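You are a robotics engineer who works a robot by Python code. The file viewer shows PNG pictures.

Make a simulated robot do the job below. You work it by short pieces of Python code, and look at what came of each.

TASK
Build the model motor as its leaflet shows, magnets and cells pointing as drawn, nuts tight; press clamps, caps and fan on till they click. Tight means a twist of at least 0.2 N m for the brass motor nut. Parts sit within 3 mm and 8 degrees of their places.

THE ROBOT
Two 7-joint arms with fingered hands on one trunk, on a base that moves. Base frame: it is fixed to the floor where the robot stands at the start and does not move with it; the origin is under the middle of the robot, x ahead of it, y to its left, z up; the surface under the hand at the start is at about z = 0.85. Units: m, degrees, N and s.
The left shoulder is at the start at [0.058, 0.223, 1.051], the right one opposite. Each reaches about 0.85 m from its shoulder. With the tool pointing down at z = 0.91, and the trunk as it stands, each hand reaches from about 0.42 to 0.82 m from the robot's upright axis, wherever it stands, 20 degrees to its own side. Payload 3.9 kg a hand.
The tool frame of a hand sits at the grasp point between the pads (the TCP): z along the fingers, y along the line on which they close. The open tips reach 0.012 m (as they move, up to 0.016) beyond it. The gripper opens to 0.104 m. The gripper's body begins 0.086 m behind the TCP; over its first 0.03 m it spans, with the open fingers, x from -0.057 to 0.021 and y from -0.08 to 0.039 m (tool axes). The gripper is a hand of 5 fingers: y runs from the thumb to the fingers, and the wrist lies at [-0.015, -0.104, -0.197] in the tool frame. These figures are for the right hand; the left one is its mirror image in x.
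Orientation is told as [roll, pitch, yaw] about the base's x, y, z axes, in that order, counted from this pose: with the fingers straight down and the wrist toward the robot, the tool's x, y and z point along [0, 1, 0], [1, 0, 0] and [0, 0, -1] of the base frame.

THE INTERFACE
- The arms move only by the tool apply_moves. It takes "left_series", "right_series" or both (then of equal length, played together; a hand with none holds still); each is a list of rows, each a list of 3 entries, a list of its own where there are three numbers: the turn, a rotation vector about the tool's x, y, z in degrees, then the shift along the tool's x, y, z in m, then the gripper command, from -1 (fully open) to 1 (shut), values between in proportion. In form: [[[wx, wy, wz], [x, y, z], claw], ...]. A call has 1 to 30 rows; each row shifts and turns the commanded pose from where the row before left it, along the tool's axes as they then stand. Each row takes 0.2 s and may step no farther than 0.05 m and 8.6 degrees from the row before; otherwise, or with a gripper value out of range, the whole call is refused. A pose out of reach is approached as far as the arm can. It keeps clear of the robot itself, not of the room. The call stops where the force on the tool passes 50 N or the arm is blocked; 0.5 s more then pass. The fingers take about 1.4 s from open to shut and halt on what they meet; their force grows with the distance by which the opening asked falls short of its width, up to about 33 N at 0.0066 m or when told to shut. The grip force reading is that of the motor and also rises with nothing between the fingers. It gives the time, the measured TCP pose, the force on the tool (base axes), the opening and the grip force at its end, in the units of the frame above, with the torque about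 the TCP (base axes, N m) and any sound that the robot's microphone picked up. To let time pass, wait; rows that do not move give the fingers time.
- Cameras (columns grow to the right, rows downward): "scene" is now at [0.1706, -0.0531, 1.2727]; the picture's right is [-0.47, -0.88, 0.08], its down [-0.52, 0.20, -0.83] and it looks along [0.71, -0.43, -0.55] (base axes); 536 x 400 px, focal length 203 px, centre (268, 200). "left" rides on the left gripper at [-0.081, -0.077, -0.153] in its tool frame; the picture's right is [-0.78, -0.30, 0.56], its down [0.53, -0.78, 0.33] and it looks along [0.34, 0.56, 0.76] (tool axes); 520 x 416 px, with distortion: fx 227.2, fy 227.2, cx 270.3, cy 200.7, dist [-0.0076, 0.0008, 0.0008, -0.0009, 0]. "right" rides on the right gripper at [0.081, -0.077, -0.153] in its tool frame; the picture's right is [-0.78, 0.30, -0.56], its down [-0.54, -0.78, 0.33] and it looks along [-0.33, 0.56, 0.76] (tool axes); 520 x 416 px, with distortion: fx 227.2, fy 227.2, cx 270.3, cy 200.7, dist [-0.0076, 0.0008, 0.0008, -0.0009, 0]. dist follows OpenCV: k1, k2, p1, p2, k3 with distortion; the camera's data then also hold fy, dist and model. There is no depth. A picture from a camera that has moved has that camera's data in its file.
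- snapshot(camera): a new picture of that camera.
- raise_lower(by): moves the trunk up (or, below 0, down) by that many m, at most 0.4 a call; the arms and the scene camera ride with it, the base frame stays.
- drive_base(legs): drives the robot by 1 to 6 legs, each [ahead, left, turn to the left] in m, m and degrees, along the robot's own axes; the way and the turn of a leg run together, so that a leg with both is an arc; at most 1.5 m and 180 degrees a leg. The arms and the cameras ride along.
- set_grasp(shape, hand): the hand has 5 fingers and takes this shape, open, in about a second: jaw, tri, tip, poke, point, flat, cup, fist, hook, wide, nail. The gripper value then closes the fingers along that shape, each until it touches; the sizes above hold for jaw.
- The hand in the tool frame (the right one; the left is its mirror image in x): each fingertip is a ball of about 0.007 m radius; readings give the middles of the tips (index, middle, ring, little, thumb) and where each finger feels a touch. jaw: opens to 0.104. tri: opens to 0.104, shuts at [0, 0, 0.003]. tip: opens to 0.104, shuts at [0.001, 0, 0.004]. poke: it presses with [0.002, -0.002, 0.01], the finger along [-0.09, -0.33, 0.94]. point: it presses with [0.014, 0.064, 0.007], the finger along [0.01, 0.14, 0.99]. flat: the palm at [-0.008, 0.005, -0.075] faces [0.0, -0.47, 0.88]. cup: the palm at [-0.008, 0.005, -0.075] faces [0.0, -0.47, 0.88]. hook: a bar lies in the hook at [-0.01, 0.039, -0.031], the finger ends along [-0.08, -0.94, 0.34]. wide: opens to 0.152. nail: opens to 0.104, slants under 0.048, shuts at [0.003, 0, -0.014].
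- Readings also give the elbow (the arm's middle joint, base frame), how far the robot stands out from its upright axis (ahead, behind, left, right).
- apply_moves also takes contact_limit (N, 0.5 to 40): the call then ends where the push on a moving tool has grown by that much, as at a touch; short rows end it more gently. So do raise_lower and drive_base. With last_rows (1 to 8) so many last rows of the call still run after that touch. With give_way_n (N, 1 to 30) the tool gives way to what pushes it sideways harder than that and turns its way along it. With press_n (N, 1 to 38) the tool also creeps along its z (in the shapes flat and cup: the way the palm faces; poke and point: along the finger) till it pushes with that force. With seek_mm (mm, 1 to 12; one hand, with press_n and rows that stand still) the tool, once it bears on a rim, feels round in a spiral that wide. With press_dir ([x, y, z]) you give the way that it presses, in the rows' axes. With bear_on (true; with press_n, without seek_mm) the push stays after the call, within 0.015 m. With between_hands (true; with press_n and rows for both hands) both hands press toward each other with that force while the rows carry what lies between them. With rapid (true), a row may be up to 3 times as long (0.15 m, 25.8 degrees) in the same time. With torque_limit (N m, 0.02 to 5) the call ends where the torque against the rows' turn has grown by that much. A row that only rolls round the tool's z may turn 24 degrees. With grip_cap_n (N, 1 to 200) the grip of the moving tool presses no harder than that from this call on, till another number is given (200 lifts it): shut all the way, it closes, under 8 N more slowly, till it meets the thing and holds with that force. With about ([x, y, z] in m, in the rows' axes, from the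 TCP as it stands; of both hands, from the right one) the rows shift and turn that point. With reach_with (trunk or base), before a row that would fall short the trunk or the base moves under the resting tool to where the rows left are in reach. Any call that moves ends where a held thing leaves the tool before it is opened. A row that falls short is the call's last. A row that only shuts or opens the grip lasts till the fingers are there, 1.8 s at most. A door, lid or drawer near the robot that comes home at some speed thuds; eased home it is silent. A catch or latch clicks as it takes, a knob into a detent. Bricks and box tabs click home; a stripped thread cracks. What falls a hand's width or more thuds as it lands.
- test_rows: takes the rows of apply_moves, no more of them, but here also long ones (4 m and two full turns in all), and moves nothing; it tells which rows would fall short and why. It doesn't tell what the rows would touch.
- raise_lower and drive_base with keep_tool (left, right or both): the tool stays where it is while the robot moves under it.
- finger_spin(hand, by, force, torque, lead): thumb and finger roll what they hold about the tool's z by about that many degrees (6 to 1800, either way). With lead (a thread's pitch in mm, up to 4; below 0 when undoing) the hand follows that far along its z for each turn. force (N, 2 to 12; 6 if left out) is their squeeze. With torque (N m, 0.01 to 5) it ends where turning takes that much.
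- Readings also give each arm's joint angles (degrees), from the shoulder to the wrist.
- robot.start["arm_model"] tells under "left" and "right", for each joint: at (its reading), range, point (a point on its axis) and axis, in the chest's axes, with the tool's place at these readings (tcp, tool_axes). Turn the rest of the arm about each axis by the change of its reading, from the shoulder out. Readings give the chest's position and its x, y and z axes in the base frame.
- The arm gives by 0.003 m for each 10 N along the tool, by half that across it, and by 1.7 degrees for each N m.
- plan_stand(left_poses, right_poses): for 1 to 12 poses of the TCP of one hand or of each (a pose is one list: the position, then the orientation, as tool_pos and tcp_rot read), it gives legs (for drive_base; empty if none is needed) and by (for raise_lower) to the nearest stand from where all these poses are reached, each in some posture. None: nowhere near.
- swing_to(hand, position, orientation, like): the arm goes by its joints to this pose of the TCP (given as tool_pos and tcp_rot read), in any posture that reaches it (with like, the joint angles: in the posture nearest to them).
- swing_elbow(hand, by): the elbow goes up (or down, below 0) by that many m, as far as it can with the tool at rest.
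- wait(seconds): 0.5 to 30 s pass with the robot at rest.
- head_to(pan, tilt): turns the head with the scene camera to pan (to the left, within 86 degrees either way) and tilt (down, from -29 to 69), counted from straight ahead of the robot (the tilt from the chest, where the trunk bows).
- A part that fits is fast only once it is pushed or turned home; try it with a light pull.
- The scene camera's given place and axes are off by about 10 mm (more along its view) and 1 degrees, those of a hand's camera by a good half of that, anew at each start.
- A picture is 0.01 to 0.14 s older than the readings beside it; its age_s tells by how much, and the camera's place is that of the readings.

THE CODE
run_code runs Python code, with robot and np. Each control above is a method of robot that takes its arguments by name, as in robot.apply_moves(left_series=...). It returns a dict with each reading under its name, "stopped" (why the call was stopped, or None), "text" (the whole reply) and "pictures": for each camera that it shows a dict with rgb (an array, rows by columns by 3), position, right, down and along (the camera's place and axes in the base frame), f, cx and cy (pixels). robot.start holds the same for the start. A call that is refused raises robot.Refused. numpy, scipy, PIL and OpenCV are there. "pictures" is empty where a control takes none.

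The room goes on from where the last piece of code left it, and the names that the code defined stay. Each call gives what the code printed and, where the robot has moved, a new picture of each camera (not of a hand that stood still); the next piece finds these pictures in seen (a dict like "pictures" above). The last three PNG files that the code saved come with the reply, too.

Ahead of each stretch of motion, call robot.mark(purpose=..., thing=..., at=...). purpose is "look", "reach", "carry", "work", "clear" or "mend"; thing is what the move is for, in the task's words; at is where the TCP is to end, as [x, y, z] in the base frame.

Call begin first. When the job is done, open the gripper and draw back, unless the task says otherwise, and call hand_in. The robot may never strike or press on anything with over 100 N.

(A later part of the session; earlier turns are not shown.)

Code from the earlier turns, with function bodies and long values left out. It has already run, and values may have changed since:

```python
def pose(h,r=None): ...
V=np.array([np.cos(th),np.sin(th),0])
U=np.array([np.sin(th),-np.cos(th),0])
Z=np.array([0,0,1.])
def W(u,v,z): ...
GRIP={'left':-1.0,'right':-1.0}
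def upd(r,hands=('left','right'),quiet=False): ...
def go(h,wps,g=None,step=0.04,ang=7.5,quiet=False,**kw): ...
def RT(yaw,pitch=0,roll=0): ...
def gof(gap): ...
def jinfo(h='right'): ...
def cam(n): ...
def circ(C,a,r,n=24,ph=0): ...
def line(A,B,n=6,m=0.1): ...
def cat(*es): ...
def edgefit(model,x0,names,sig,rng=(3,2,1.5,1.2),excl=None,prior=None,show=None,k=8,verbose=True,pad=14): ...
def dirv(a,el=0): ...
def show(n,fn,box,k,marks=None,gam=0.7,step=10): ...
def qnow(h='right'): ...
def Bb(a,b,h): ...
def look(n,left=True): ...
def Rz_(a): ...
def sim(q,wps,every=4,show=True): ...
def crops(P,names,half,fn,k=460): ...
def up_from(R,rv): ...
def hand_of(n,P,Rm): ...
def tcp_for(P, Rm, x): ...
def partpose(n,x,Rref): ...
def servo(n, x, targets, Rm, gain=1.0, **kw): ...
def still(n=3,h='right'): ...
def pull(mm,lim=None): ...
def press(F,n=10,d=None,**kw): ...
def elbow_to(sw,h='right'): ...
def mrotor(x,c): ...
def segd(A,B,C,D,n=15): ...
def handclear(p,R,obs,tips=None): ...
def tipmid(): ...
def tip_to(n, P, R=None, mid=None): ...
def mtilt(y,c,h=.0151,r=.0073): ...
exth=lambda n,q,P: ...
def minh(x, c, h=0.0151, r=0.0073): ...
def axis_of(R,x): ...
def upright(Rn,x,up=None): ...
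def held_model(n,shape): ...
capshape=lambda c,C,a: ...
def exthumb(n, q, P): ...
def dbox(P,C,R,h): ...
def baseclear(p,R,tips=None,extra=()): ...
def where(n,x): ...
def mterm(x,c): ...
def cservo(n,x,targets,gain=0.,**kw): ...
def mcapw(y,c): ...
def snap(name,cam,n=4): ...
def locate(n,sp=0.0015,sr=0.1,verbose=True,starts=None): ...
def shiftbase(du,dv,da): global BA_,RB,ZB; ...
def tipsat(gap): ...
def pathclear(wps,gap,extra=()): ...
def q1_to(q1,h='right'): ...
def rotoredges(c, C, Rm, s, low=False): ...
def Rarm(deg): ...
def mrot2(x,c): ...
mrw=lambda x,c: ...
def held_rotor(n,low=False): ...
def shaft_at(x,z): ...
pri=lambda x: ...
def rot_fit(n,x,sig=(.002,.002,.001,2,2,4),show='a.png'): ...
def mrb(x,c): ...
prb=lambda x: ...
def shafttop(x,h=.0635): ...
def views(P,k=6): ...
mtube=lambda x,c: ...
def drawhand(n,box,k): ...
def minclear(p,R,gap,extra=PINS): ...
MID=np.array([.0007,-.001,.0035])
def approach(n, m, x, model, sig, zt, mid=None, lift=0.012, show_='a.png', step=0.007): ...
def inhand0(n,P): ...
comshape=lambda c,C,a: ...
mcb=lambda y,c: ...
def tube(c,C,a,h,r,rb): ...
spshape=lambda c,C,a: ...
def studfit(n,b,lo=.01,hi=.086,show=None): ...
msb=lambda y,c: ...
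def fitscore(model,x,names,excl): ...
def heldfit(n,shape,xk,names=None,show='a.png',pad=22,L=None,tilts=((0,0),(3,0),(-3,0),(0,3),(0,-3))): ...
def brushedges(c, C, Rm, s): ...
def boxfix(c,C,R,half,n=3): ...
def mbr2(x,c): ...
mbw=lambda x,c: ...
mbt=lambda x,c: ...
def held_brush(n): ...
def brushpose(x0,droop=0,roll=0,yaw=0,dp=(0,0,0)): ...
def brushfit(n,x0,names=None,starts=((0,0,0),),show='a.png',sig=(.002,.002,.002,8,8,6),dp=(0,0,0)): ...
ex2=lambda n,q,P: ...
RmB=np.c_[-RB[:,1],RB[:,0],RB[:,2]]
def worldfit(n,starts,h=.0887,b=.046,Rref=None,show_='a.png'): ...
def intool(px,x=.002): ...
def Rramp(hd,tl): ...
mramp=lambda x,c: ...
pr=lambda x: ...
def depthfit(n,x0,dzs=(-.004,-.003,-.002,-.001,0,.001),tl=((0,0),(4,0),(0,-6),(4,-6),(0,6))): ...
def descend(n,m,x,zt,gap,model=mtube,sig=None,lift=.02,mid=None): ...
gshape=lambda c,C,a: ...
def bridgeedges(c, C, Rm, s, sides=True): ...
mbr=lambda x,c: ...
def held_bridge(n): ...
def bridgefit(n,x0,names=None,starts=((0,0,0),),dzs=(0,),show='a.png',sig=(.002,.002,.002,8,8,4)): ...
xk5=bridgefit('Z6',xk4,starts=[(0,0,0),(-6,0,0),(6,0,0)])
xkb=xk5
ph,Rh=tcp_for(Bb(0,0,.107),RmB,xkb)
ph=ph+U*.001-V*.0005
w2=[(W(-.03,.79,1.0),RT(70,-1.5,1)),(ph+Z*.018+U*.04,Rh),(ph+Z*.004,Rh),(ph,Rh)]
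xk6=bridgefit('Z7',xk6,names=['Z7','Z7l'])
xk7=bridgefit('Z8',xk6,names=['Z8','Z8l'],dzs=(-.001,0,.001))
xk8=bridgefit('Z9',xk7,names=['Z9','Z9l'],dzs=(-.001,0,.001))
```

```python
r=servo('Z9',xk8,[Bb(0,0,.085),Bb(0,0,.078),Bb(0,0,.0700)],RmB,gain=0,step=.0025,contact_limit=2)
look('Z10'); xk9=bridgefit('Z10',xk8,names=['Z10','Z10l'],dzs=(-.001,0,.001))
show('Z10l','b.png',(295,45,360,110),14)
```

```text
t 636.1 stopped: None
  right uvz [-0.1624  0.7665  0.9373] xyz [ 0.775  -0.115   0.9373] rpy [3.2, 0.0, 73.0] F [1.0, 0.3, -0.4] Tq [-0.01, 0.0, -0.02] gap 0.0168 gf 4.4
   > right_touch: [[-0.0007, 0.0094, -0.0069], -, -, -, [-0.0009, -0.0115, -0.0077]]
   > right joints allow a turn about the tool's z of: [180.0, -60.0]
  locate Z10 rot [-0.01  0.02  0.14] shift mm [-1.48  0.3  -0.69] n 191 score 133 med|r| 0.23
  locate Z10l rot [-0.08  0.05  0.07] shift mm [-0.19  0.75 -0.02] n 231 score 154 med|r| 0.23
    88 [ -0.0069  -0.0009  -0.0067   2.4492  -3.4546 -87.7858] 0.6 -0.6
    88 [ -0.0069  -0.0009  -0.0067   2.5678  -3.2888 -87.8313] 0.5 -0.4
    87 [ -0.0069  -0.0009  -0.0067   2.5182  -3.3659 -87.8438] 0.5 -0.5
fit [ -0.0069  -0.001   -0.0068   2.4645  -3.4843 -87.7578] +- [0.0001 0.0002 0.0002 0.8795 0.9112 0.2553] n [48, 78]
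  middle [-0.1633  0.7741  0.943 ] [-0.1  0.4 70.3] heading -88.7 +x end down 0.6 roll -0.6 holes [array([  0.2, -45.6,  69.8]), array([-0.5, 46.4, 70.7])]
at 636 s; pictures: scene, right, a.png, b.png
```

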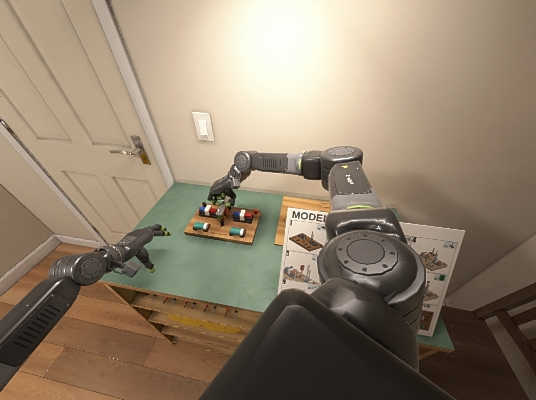

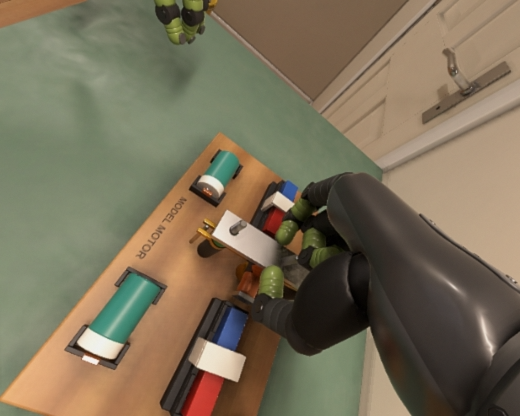

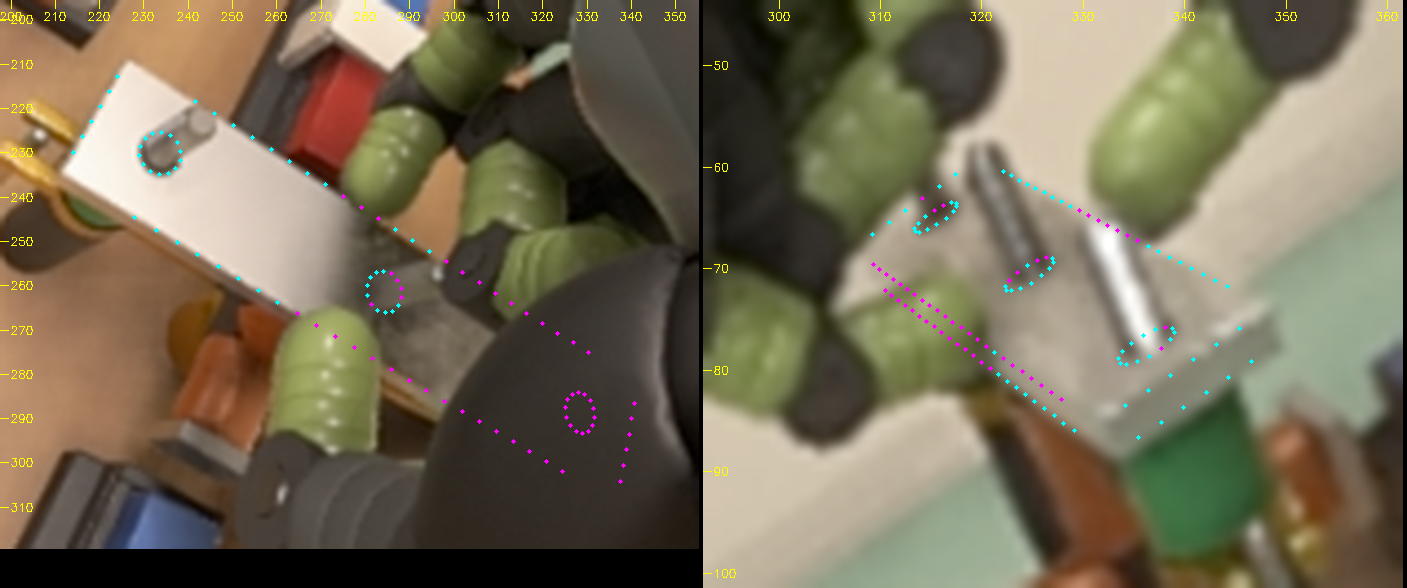

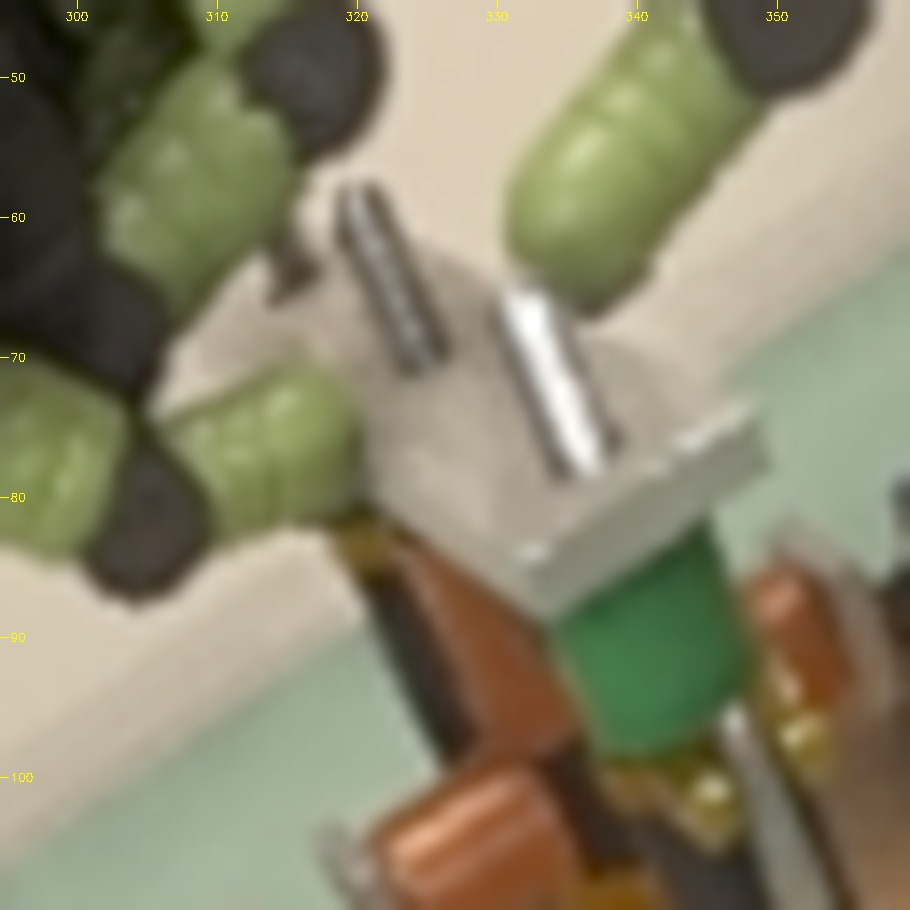

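```python
n1=W(.0876,.8158,.866); n2=W(.3196,.7421,.866); v1=views(n1,30); v2=views(n2,12); print(v1,v2)
crops(n1,['W13','W17','W14','X7','Z6','W7'],.022,'a.png'); crops(n2,['Y1','Y2','Y3']+v2[3:6],.025,'b.png')
```

```text
['W15', 'G14', 'N4', 'W14', 'W16', 'W2', 'W3', 'W5', 'N2', 'N3', 'N5', 'N7', 'W1', 'N6', 'W13', 'W4', 'G13', 'W10', 'W11', 'W12', 'W7', 'W8', 'W9', 'G4', 'P3', 'W17', 'N1', 'W6', 'T3', 'T2'] ['Y2', 'Y1', 'Y3', 'G13', 'B0', 'P2', 'P1', 'K8', 'K9', 'K7', 'H1']
at 636 s; pictures: a.png, b.png
```

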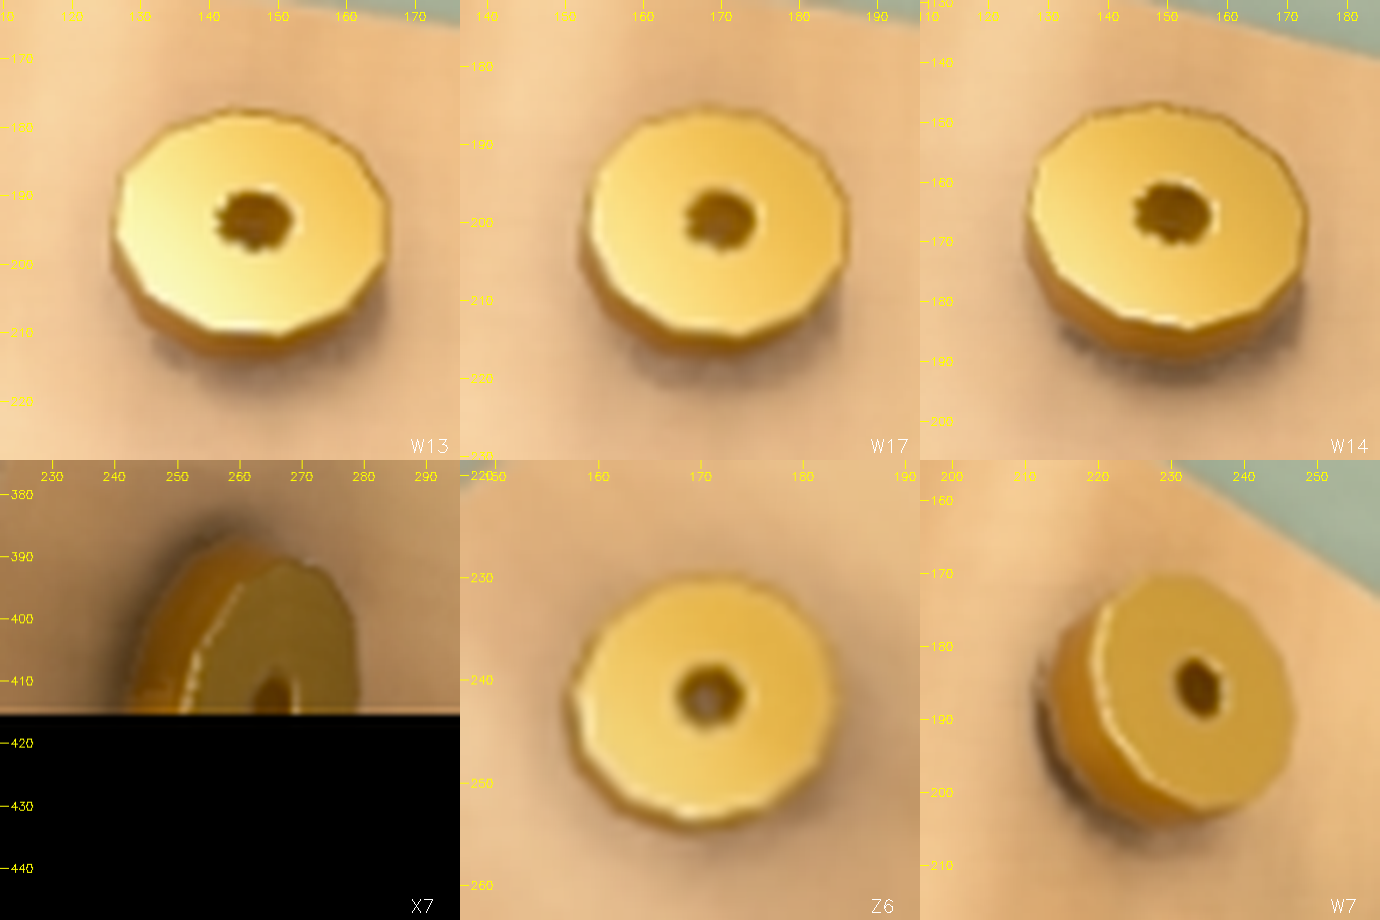

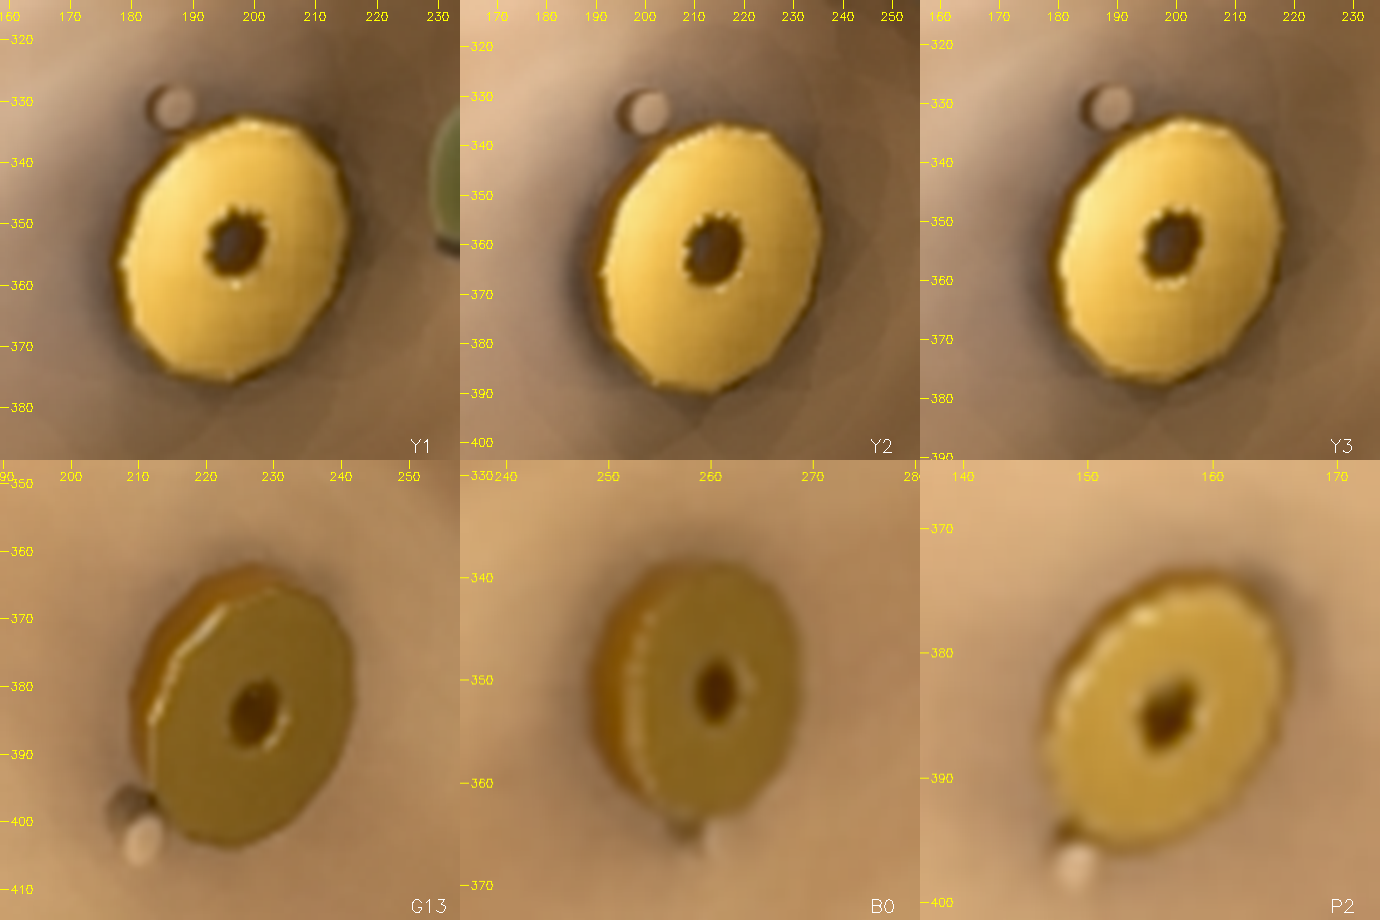

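```python
def prism(c,Ct,a,e1,h,Rc,rb):
    # Ct: middle of the top; e1: toward a corner
    e2=np.cross(a,e1); o=c['position']; es=[]; top=(o-Ct)@a>0
    vs=[Ct+Rc*(np.cos(k*np.pi/6)*e1+np.sin(k*np.pi/6)*e2) for k in range(13)]
    for k in range(12):
        A,B_=vs[k],vs[k+1]; m=(A+B_)/2; front=(o-m)@(m-Ct)>0
        P,Tn=line(A+(B_-A)*.2,B_-(B_-A)*.2,3); es.append((P,Tn,np.full(3,bool(top or front)))); es.append((P-a*h,Tn,np.full(3,bool(front or not top))))
    P,Tn=circ(Ct,a,rb,14); es.append((P,Tn,np.full(len(P),(o-Ct)@a>.01)))
    s=np.cross(a,o-Ct); s/=np.linalg.norm(s)
    for sg in (1,-1):
        P,Tn=line(Ct+sg*s*Rc*.985-a*h*.2,Ct+sg*s*Rc*.985-a*h*.8,3); es.append((P,Tn,np.full(3,abs((o-Ct)@a)<.6*np.linalg.norm(o-Ct))))
    return cat(*es)
mnut=lambda x,c: prism(c,W(x[0],x[1],x[2]),Z,dirv(x[5]),x[3],x[4],x[6])
def nutfit(x0,names,sig,show='a.png',phases=(0,10,20)):
    res=[]
    for ph in phases:
        x=np.array(x0,float); x[5]+=ph; x=edgefit(mnut,x,names,sig,excl=exthumb,verbose=False); res.append((fitscore(mnut,x,names,exthumb),x))
    res.sort(key=lambda t:-t[0]); print([(round(s),round(x[5]%30,1)) for s,x in res])
    return edgefit(mnut,res[0][1],names,sig,excl=exthumb,show=show,pad=8,rng=(1.2,1))
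xn1=nutfit([.0876,.8158,.871,.009,.0138,0,.003],['W13','W14','W7','W10'],[.003,.003,.002,.003,.001,10,.0005])
xn2=nutfit([.3196,.7421,.871,xn1[3],xn1[4],0,.003],['Y2','Y1','G13','B0'],[.003,.003,.002,.001,.001,10,.0005],show='b.png')
```

```text
[(169, np.float64(14.4)), (169, np.float64(14.9)), (161, np.float64(6.3))]
fit [ 0.0867  0.8175  0.8702  0.0115  0.0136 14.6998  0.0032] +- [0.0001 0.0001 0.0002 0.0003 0.0001 1.9655 0.0001] n [64, 56, 65, 64]
[(117, np.float64(2.7)), (116, np.float64(0.6)), (115, np.float64(1.4))]
fit [0.3204 0.7425 0.8702 0.008  0.0137 1.6058 0.0033] +- [0.0001 0.0001 0.0002 0.0004 0.0001 2.3267 0.0001] n [40, 62, 64, 58]
at 636 s; pictures: a.png, b.png
```

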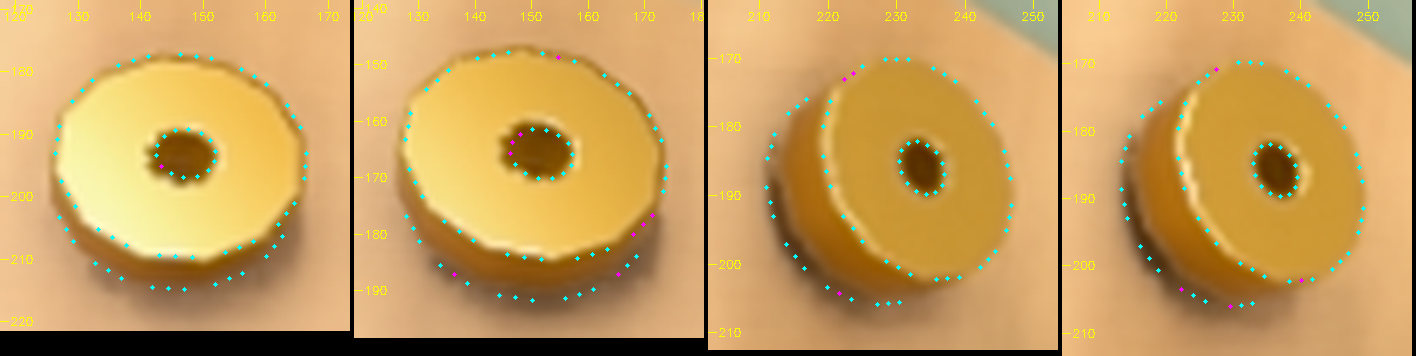

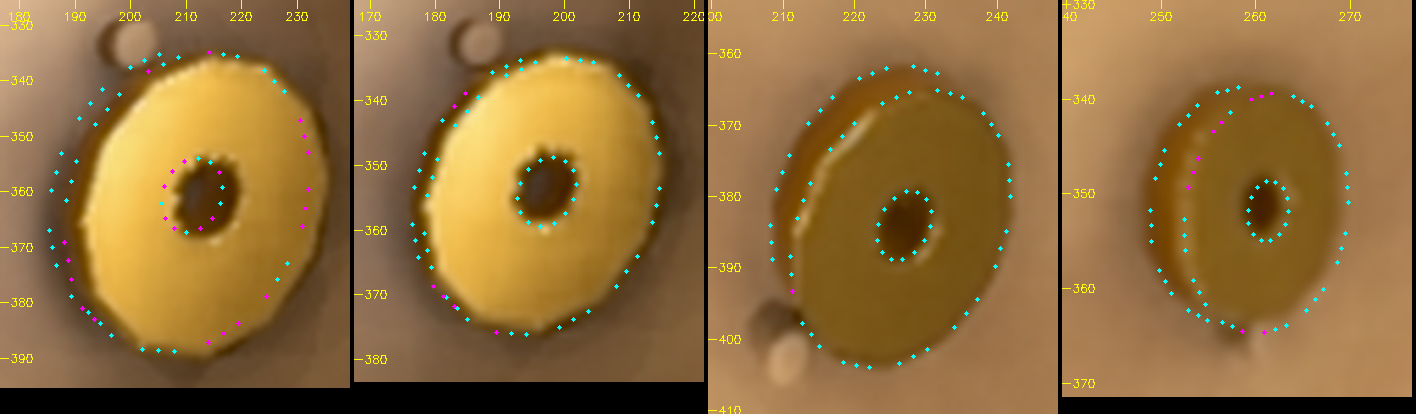

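```python
p,R=pose('right'); jinfo('right'); Pn=W(xn1[0],xn1[1],.8677)
for yw in (89.7,119.7):
    Rg=RT(yw,-1,0)
    wps=[(p+Z*.04,R),(W(-.06,.79,.99),RT(92,-1,1)),(Pn+Z*.05,Rg),(Pn+Z*.003,Rg)]
    q=sim(qnow(),wps,every=3)
```

```text
joints [69.7, 65.9, -83.9, 74.3, 108.0, -43.8, -33.1] sw 84 clear 46 tips [[0.0026, 0.0151, -0.0136], [-0.0089, -0.0035, -0.0549], [-0.0252, -0.0054, -0.0619], [-0.0356, -0.0058, -0.0679], [0.0023, -0.0171, -0.0143]] trunk [-0.376, 0.015]
   [-0.16   0.767  0.978] yaw   93 [ 74  68 -83  77 107 -48 -30] sw 87 leaf 58 wall 146
   [-0.078  0.786  0.988] yaw   92 [ 71  81 -83  85 111 -46 -36] sw 83 leaf 73 wall 136
   [-0.002  0.801  0.961] yaw   91 [ 66  91 -85  88 121 -41 -49] sw 75 leaf 75 wall 127
   [0.073 0.815 0.924] yaw   90 [ 62  96 -93  85 138 -37 -69] sw 64 leaf 83 wall 118
   [0.087 0.818 0.871] yaw   90 [  61   92 -101   79  153  -32  -85] sw 55 leaf 68 wall 117
   err 0.0000 min leaf 51 wall 117 margin 11 end [  61   92 -101   79  153  -32  -85] sw 55
   [-0.16   0.767  0.978] yaw   93 [ 74  68 -83  77 107 -48 -30] sw 87 leaf 58 wall 146
   [-0.078  0.786  0.988] yaw   92 [ 71  81 -83  85 111 -46 -36] sw 83 leaf 73 wall 136
   [-0.002  0.801  0.961] yaw  103 [ 66  88 -84  81 128 -50 -65] sw 76 leaf 79 wall 105
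   [0.073 0.815 0.924] yaw  117 [ 60  88 -88  70 142 -61 -95] sw 67 leaf 78 wall 70
   [0.087 0.818 0.871] yaw  120 [  55   83  -91   62  150  -60 -107] sw 59 leaf 60 wall 64
   err 0.0001 min leaf 51 wall 64 margin 14 end [  55   83  -91   62  150  -60 -107] sw 59
at 636 s; pictures: none, as the robot has not moved
```

```python
robot.mark(purpose='clear',thing='bridge',at=(p+Z*.04).tolist())
r=go('right',[(p+Z*.002,R)],g=gof(.029))
r=go('right',[(p+Z*.04,R)],step=.014)
robot.mark(purpose='reach',thing='brass nut',at=(Pn+Z*.003).tolist())
Rg=RT(89.7,-1,0)
r=go('right',[(W(-.06,.79,.99),RT(92,-1,1)),(W(.06,.812,.94),Rg),(Pn+Z*.042,Rg)],step=.035)
r=upd(robot.set_grasp(shape='tip',hand='right'),('right',)); GRIP['right']=-1; jinfo('right')
look('D1'); xn1[3]=.008
SGN=[.003,.003,.0004,.0003,.0002,10,.0002]
x1=nutfit(xn1,['D1'],SGN)
show('D1l','b.png',(295,45,360,110),14)
```

```text
t 636.9 stopped: None
  right uvz [-0.1623  0.7668  0.9399] xyz [ 0.7753 -0.1152  0.9399] rpy [3.2, 0.0, 73.0] F [0.4, 0.4, 0.4] Tq [0.02, -0.01, 0.01] gap 0.0206 gf 0.0
   > right joints allow a turn about the tool's z of: [180.0, -60.0]
t 638.4 stopped: None
  right uvz [-0.1622  0.7661  0.976 ] xyz [ 0.7746 -0.115   0.976 ] rpy [3.2, 0.0, 73.0] F [-0.9, 0.3, 0.3] Tq [0.02, 0.01, 0.05] gap 0.0287 gf 0.1
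   > right joints allow a turn about the tool's z of: [180.0, -60.0]
t 640.8 stopped: None
  right uvz [0.0864 0.8189 0.9112] xyz [ 0.7374 -0.3664  0.9112] rpy [-0.2, -0.8, 69.8] F [0.0, -0.1, -0.6] Tq [0.01, -0.01, 0.0] gap 0.0287 gf 0.1
   > right joints allow a turn about the tool's z of: [20.0, -130.0]
t 641.7 stopped: None
  right uvz [0.0866 0.8191 0.9107] xyz [ 0.7375 -0.3667  0.9107] rpy [-0.2, -0.7, 69.8] F [-0.6, -0.1, 0.0] Tq [-0.02, -0.01, -0.03] gap 0.0965 gf 0.1
  joints [63.4, 96.6, -96.1, 83.9, 141.0, -36.3, -73.4] sw 62 clear 77 tips [[-0.0003, 0.057, 0.0035], [-0.0087, -0.0041, -0.0474], [-0.025, -0.0069, -0.0564], [-0.0362, -0.0085, -0.0621], [0.0009, -0.0585, 0.0025]] trunk [-0.376, 0.015]
  locate D1 rot [ 0.02 -0.02  0.07] shift mm [-0.74  1.3  -0.53] n 220 score 138 med|r| 0.27
  locate D1l rot [-0.08  0.04  0.07] shift mm [-0.28  0.6   0.14] n 238 score 160 med|r| 0.24
[(55, np.float64(15.9)), (54, np.float64(15.5)), (53, np.float64(13.7))]
fit [ 0.087   0.8182  0.8703  0.0082  0.0137 15.7466  0.0032] +- [0.0003 0.0004 0.0008 0.0005 0.0001 4.0439 0.0002] n [66]
at 642 s; pictures: scene, right, a.png, b.png
```

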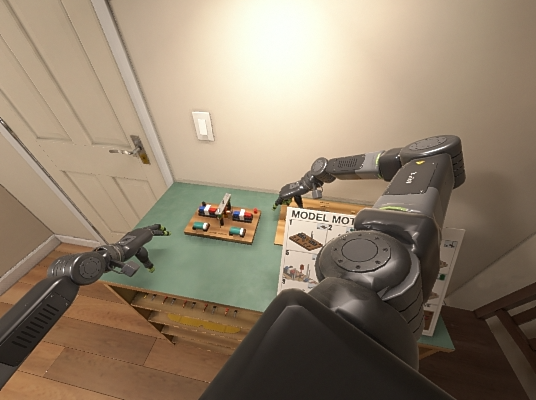

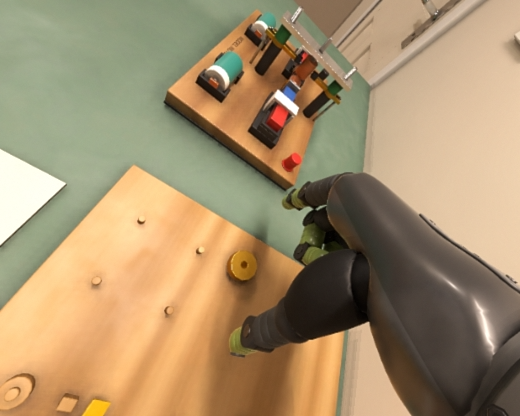

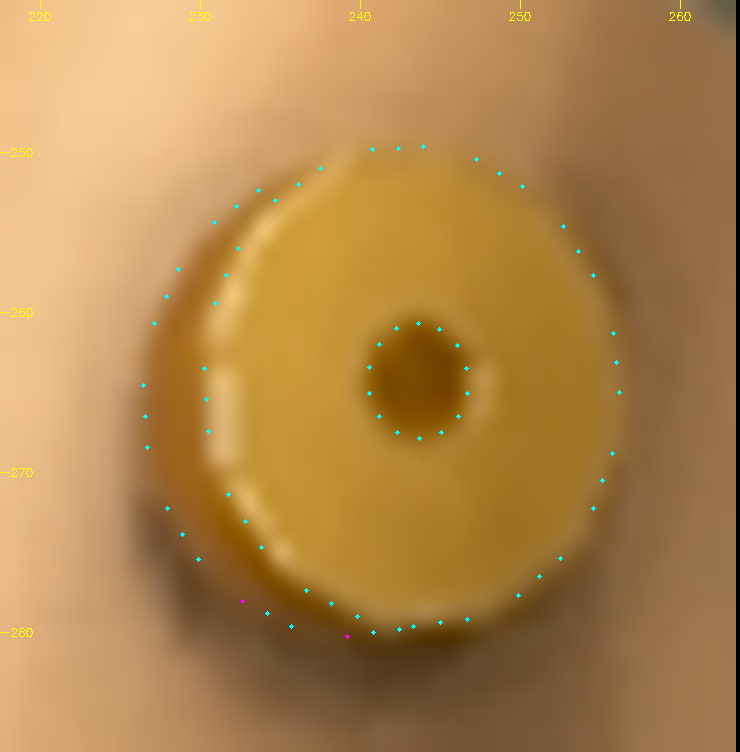

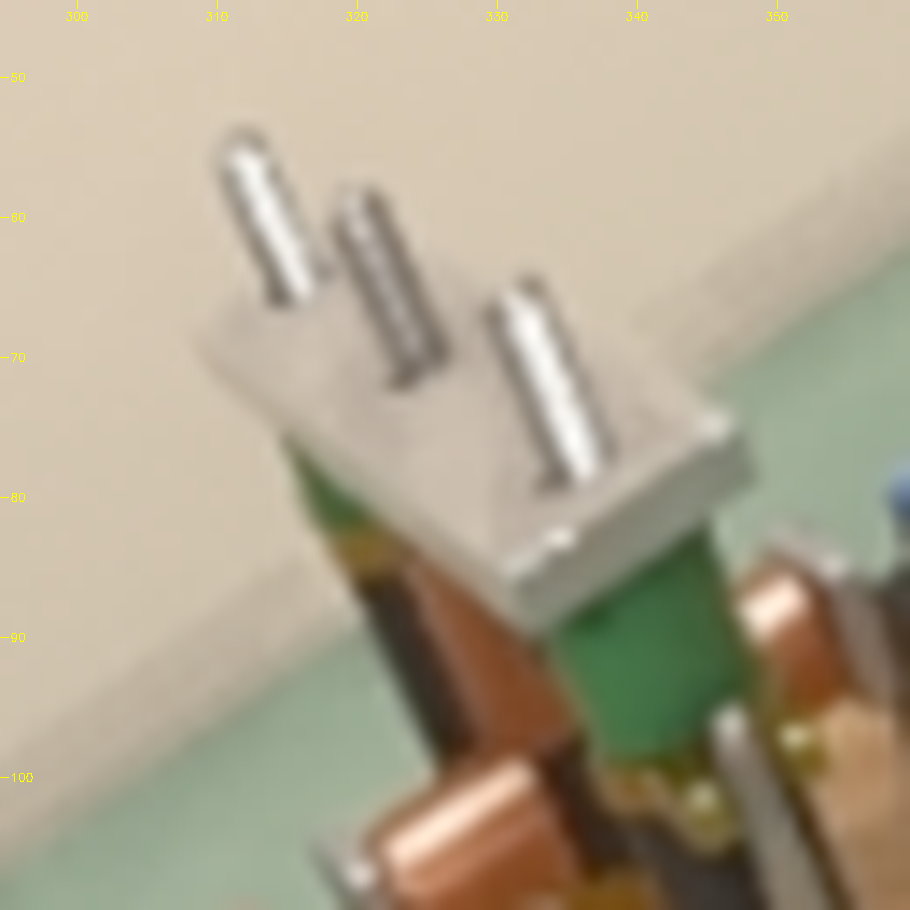

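```python
import inspect
print(pose('right'))
print(x1,xn2)
```

```text
(array([ 0.7375, -0.3667,  0.9107]), array([[-0.9385,  0.3453,  0.0075],
       [ 0.3453,  0.9384,  0.0103],
       [-0.0035,  0.0122, -0.9999]]))
[ 0.087   0.8182  0.8703  0.0082  0.0137 15.7466  0.0032] [0.3204 0.7425 0.8702 0.008  0.0137 1.6058 0.0033]
at 642 s; pictures: none, as the robot has not moved
```

```python
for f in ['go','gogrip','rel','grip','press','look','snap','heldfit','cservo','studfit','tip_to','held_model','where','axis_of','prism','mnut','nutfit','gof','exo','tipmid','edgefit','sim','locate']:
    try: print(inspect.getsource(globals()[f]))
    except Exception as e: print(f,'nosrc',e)
print(SGN,MID,GRIP)
from PIL import Image
Image.fromarray(cam('D1')['rgb']).resize((1040,832),Image.LANCZOS).save('a.png') if 'rgb' in cam('D1') else print(cam('D1').keys())
```

```text
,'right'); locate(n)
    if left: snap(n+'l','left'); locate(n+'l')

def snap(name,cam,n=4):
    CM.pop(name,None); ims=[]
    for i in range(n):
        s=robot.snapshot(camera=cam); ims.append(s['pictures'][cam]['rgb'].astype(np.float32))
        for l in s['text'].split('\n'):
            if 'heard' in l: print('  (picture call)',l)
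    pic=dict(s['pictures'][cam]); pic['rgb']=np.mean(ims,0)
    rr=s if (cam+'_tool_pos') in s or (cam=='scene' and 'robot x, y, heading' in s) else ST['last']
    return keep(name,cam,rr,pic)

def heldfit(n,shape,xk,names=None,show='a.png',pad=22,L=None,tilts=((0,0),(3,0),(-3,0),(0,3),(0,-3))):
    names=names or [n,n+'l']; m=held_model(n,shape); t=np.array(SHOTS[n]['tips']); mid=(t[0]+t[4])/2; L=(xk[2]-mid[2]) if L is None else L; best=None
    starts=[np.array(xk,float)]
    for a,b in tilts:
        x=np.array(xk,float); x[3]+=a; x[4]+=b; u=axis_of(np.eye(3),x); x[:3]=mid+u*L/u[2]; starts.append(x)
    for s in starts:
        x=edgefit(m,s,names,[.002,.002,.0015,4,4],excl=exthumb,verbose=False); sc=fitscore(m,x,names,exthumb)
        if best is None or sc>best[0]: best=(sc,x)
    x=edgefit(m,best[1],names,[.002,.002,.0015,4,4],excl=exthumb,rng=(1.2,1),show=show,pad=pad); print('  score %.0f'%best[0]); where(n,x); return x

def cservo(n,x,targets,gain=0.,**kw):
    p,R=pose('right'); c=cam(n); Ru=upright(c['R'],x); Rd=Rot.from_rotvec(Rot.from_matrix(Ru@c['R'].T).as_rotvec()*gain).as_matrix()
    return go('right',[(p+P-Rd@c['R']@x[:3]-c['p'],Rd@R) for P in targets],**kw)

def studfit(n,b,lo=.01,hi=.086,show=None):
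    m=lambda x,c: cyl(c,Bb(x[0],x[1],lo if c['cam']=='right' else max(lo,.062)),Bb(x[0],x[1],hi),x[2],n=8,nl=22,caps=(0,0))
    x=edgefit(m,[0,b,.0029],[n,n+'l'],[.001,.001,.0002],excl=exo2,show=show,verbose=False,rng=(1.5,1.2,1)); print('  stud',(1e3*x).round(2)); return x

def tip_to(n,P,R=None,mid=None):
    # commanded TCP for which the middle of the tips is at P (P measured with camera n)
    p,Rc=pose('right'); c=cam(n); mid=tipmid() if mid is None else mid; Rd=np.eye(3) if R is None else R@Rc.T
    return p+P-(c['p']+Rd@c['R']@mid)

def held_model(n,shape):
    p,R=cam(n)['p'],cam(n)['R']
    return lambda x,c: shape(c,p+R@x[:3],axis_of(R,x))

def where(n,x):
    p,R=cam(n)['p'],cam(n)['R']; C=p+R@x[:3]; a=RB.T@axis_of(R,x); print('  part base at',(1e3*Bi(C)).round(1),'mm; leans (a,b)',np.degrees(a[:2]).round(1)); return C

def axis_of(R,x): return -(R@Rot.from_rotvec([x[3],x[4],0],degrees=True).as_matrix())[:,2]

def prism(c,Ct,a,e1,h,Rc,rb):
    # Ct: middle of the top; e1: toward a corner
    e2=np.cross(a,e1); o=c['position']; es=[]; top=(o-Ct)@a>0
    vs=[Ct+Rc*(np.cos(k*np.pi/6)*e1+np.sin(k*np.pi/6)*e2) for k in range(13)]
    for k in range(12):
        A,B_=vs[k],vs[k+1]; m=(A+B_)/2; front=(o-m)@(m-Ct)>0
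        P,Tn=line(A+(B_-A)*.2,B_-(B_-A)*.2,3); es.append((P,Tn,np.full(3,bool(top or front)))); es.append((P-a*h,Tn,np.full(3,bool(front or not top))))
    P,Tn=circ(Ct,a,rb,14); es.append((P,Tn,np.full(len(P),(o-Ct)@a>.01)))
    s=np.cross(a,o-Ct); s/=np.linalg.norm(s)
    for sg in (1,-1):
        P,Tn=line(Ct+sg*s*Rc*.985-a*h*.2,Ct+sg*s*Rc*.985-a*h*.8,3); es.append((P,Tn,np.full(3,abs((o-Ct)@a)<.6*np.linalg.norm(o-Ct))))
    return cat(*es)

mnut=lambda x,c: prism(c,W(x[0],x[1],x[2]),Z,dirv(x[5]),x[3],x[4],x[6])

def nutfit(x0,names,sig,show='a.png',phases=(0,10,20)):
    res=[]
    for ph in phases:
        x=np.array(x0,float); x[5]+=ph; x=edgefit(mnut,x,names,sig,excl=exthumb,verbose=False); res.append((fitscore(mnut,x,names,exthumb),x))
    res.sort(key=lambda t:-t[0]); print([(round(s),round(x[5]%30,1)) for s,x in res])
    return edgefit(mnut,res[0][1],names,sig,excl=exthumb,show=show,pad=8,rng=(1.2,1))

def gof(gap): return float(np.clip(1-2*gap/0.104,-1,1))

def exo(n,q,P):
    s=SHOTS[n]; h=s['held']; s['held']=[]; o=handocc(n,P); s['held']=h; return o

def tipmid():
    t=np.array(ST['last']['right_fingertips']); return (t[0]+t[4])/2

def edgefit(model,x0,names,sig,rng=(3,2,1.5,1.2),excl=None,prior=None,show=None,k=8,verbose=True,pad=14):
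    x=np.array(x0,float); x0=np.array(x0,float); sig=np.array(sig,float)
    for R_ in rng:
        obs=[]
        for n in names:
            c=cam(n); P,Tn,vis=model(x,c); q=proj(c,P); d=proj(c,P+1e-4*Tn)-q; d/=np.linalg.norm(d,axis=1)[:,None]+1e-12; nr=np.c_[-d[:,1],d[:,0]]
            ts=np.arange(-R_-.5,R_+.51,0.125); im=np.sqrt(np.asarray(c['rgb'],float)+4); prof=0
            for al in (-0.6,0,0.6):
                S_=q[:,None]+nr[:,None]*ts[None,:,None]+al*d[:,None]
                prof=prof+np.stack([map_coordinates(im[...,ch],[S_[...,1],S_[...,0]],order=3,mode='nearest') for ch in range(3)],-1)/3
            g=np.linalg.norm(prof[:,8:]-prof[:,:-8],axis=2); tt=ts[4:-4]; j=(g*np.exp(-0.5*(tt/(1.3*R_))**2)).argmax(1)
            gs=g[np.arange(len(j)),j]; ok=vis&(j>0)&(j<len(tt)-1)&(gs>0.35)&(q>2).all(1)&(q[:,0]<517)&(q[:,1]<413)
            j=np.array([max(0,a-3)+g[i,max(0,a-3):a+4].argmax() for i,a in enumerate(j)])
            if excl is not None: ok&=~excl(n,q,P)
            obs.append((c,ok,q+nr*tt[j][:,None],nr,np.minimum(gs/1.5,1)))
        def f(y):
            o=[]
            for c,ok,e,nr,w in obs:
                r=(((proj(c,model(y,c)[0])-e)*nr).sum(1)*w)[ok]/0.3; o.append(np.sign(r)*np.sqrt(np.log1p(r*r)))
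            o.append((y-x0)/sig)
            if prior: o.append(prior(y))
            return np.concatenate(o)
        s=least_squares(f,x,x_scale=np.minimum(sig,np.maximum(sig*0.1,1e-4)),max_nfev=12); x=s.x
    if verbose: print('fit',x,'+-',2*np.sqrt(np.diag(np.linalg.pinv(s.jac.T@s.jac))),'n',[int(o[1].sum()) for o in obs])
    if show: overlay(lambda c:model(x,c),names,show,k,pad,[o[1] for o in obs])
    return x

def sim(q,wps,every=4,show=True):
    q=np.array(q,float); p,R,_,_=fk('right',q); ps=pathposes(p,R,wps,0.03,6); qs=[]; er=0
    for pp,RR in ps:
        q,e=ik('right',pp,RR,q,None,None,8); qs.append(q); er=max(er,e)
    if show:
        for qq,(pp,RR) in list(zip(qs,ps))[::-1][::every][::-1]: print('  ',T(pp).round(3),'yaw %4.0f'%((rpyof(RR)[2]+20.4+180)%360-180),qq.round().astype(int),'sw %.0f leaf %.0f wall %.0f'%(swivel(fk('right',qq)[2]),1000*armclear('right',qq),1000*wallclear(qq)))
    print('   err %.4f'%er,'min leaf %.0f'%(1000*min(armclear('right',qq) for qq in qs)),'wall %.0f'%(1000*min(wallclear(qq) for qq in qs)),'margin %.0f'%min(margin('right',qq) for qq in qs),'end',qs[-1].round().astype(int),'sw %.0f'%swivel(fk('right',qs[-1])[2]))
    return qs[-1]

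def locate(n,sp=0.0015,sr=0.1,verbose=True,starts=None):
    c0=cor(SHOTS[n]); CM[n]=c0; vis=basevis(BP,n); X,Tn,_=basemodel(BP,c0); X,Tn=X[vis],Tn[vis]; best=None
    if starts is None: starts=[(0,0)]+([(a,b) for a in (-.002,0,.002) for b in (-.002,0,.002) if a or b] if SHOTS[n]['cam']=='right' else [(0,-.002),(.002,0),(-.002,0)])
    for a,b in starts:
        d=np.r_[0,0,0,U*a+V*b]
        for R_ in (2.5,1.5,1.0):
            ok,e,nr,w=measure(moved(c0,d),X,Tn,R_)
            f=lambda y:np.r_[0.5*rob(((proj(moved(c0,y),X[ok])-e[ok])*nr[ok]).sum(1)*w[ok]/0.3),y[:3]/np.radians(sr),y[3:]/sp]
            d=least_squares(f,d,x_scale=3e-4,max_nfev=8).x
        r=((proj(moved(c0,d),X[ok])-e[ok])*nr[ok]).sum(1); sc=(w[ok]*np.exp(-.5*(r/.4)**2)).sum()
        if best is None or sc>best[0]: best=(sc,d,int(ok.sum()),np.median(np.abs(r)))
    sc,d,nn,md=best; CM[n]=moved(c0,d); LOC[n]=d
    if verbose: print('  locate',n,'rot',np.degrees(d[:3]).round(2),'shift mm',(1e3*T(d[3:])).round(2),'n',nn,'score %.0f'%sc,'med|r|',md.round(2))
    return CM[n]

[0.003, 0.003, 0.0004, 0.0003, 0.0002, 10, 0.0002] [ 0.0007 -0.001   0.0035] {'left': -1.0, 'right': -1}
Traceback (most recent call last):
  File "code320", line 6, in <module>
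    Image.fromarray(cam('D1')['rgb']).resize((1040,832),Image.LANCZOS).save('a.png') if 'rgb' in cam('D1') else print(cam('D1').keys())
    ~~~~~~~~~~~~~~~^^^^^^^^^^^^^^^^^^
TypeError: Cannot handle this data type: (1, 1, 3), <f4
at 642 s; pictures: none, as the robot has not moved
```

```python
def full(n,fn='a.png',k=2,gam=.8):
    im=(255*(np.clip(np.asarray(cam(n)['rgb'],float),0,255)/255)**gam).astype(np.uint8)
    I=Image.fromarray(im); I.resize((int(I.width*k),int(I.height*k)),Image.LANCZOS).save(fn)
full('D1'); full('D1l','b.png')
```

```text
at 642 s; pictures: a.png, b.png
```

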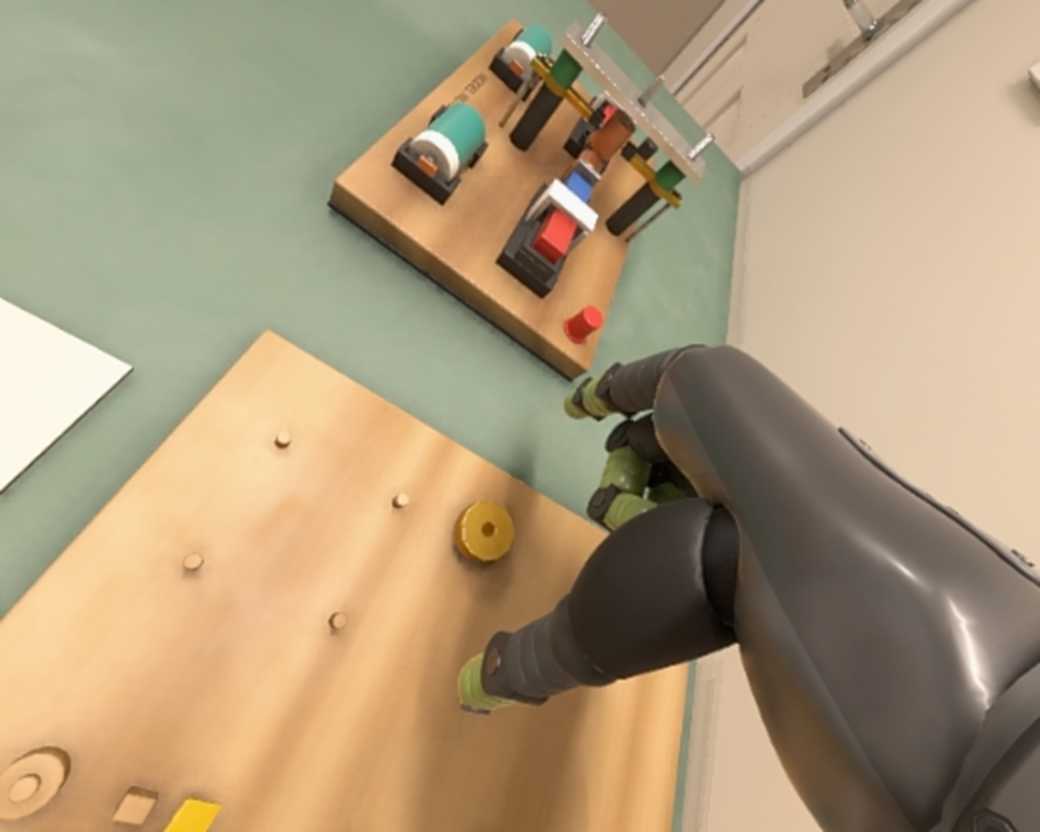

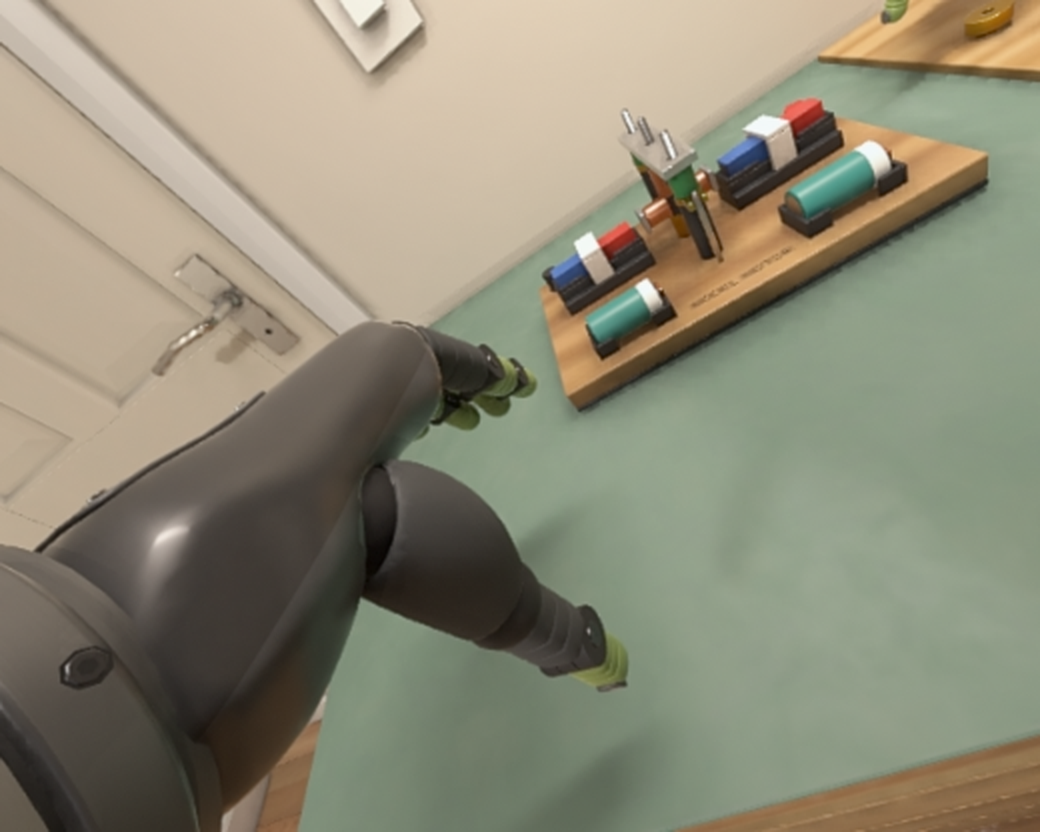

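```python
robot.mark(purpose='reach',thing='brass nut',at=[float(v) for v in W(x1[0],x1[1],.8715)])
x1b,e=descend('D1','D2',x1,.8682,.038,model=mnut,sig=SGN)
full('D2','b.png')
```

```text
t 643.5 stopped: None
  right uvz [0.0857 0.8171 0.8912] xyz [ 0.736  -0.3651  0.8912] rpy [-0.2, -0.7, 69.8] F [-0.7, 0.2, -0.3] Tq [0.05, 0.01, 0.0] gap 0.0387 gf 0.0
   > right joints allow a turn about the tool's z of: [20.0, -130.0]
t 645.0 stopped: None
  right uvz [0.0871 0.8166 0.8722] xyz [ 0.735  -0.3663  0.8722] rpy [-0.2, -0.7, 69.8] F [-1.2, -0.2, -0.3] Tq [-0.01, 0.0, 0.0] gap 0.0387 gf 0.0
   > right joints allow a turn about the tool's z of: [20.0, -120.0]
fit [ 0.0874  0.817   0.8703  0.0085  0.0137 15.8237  0.0033] +- [0.0004 0.0005 0.0008 0.0005 0.0002 5.3696 0.0003] n [64]
part in tool [-0.4 -0.3  4. ] tips [-0.1 -0.1  3.4]
at 645 s; pictures: scene, right, a.png, b.png
```

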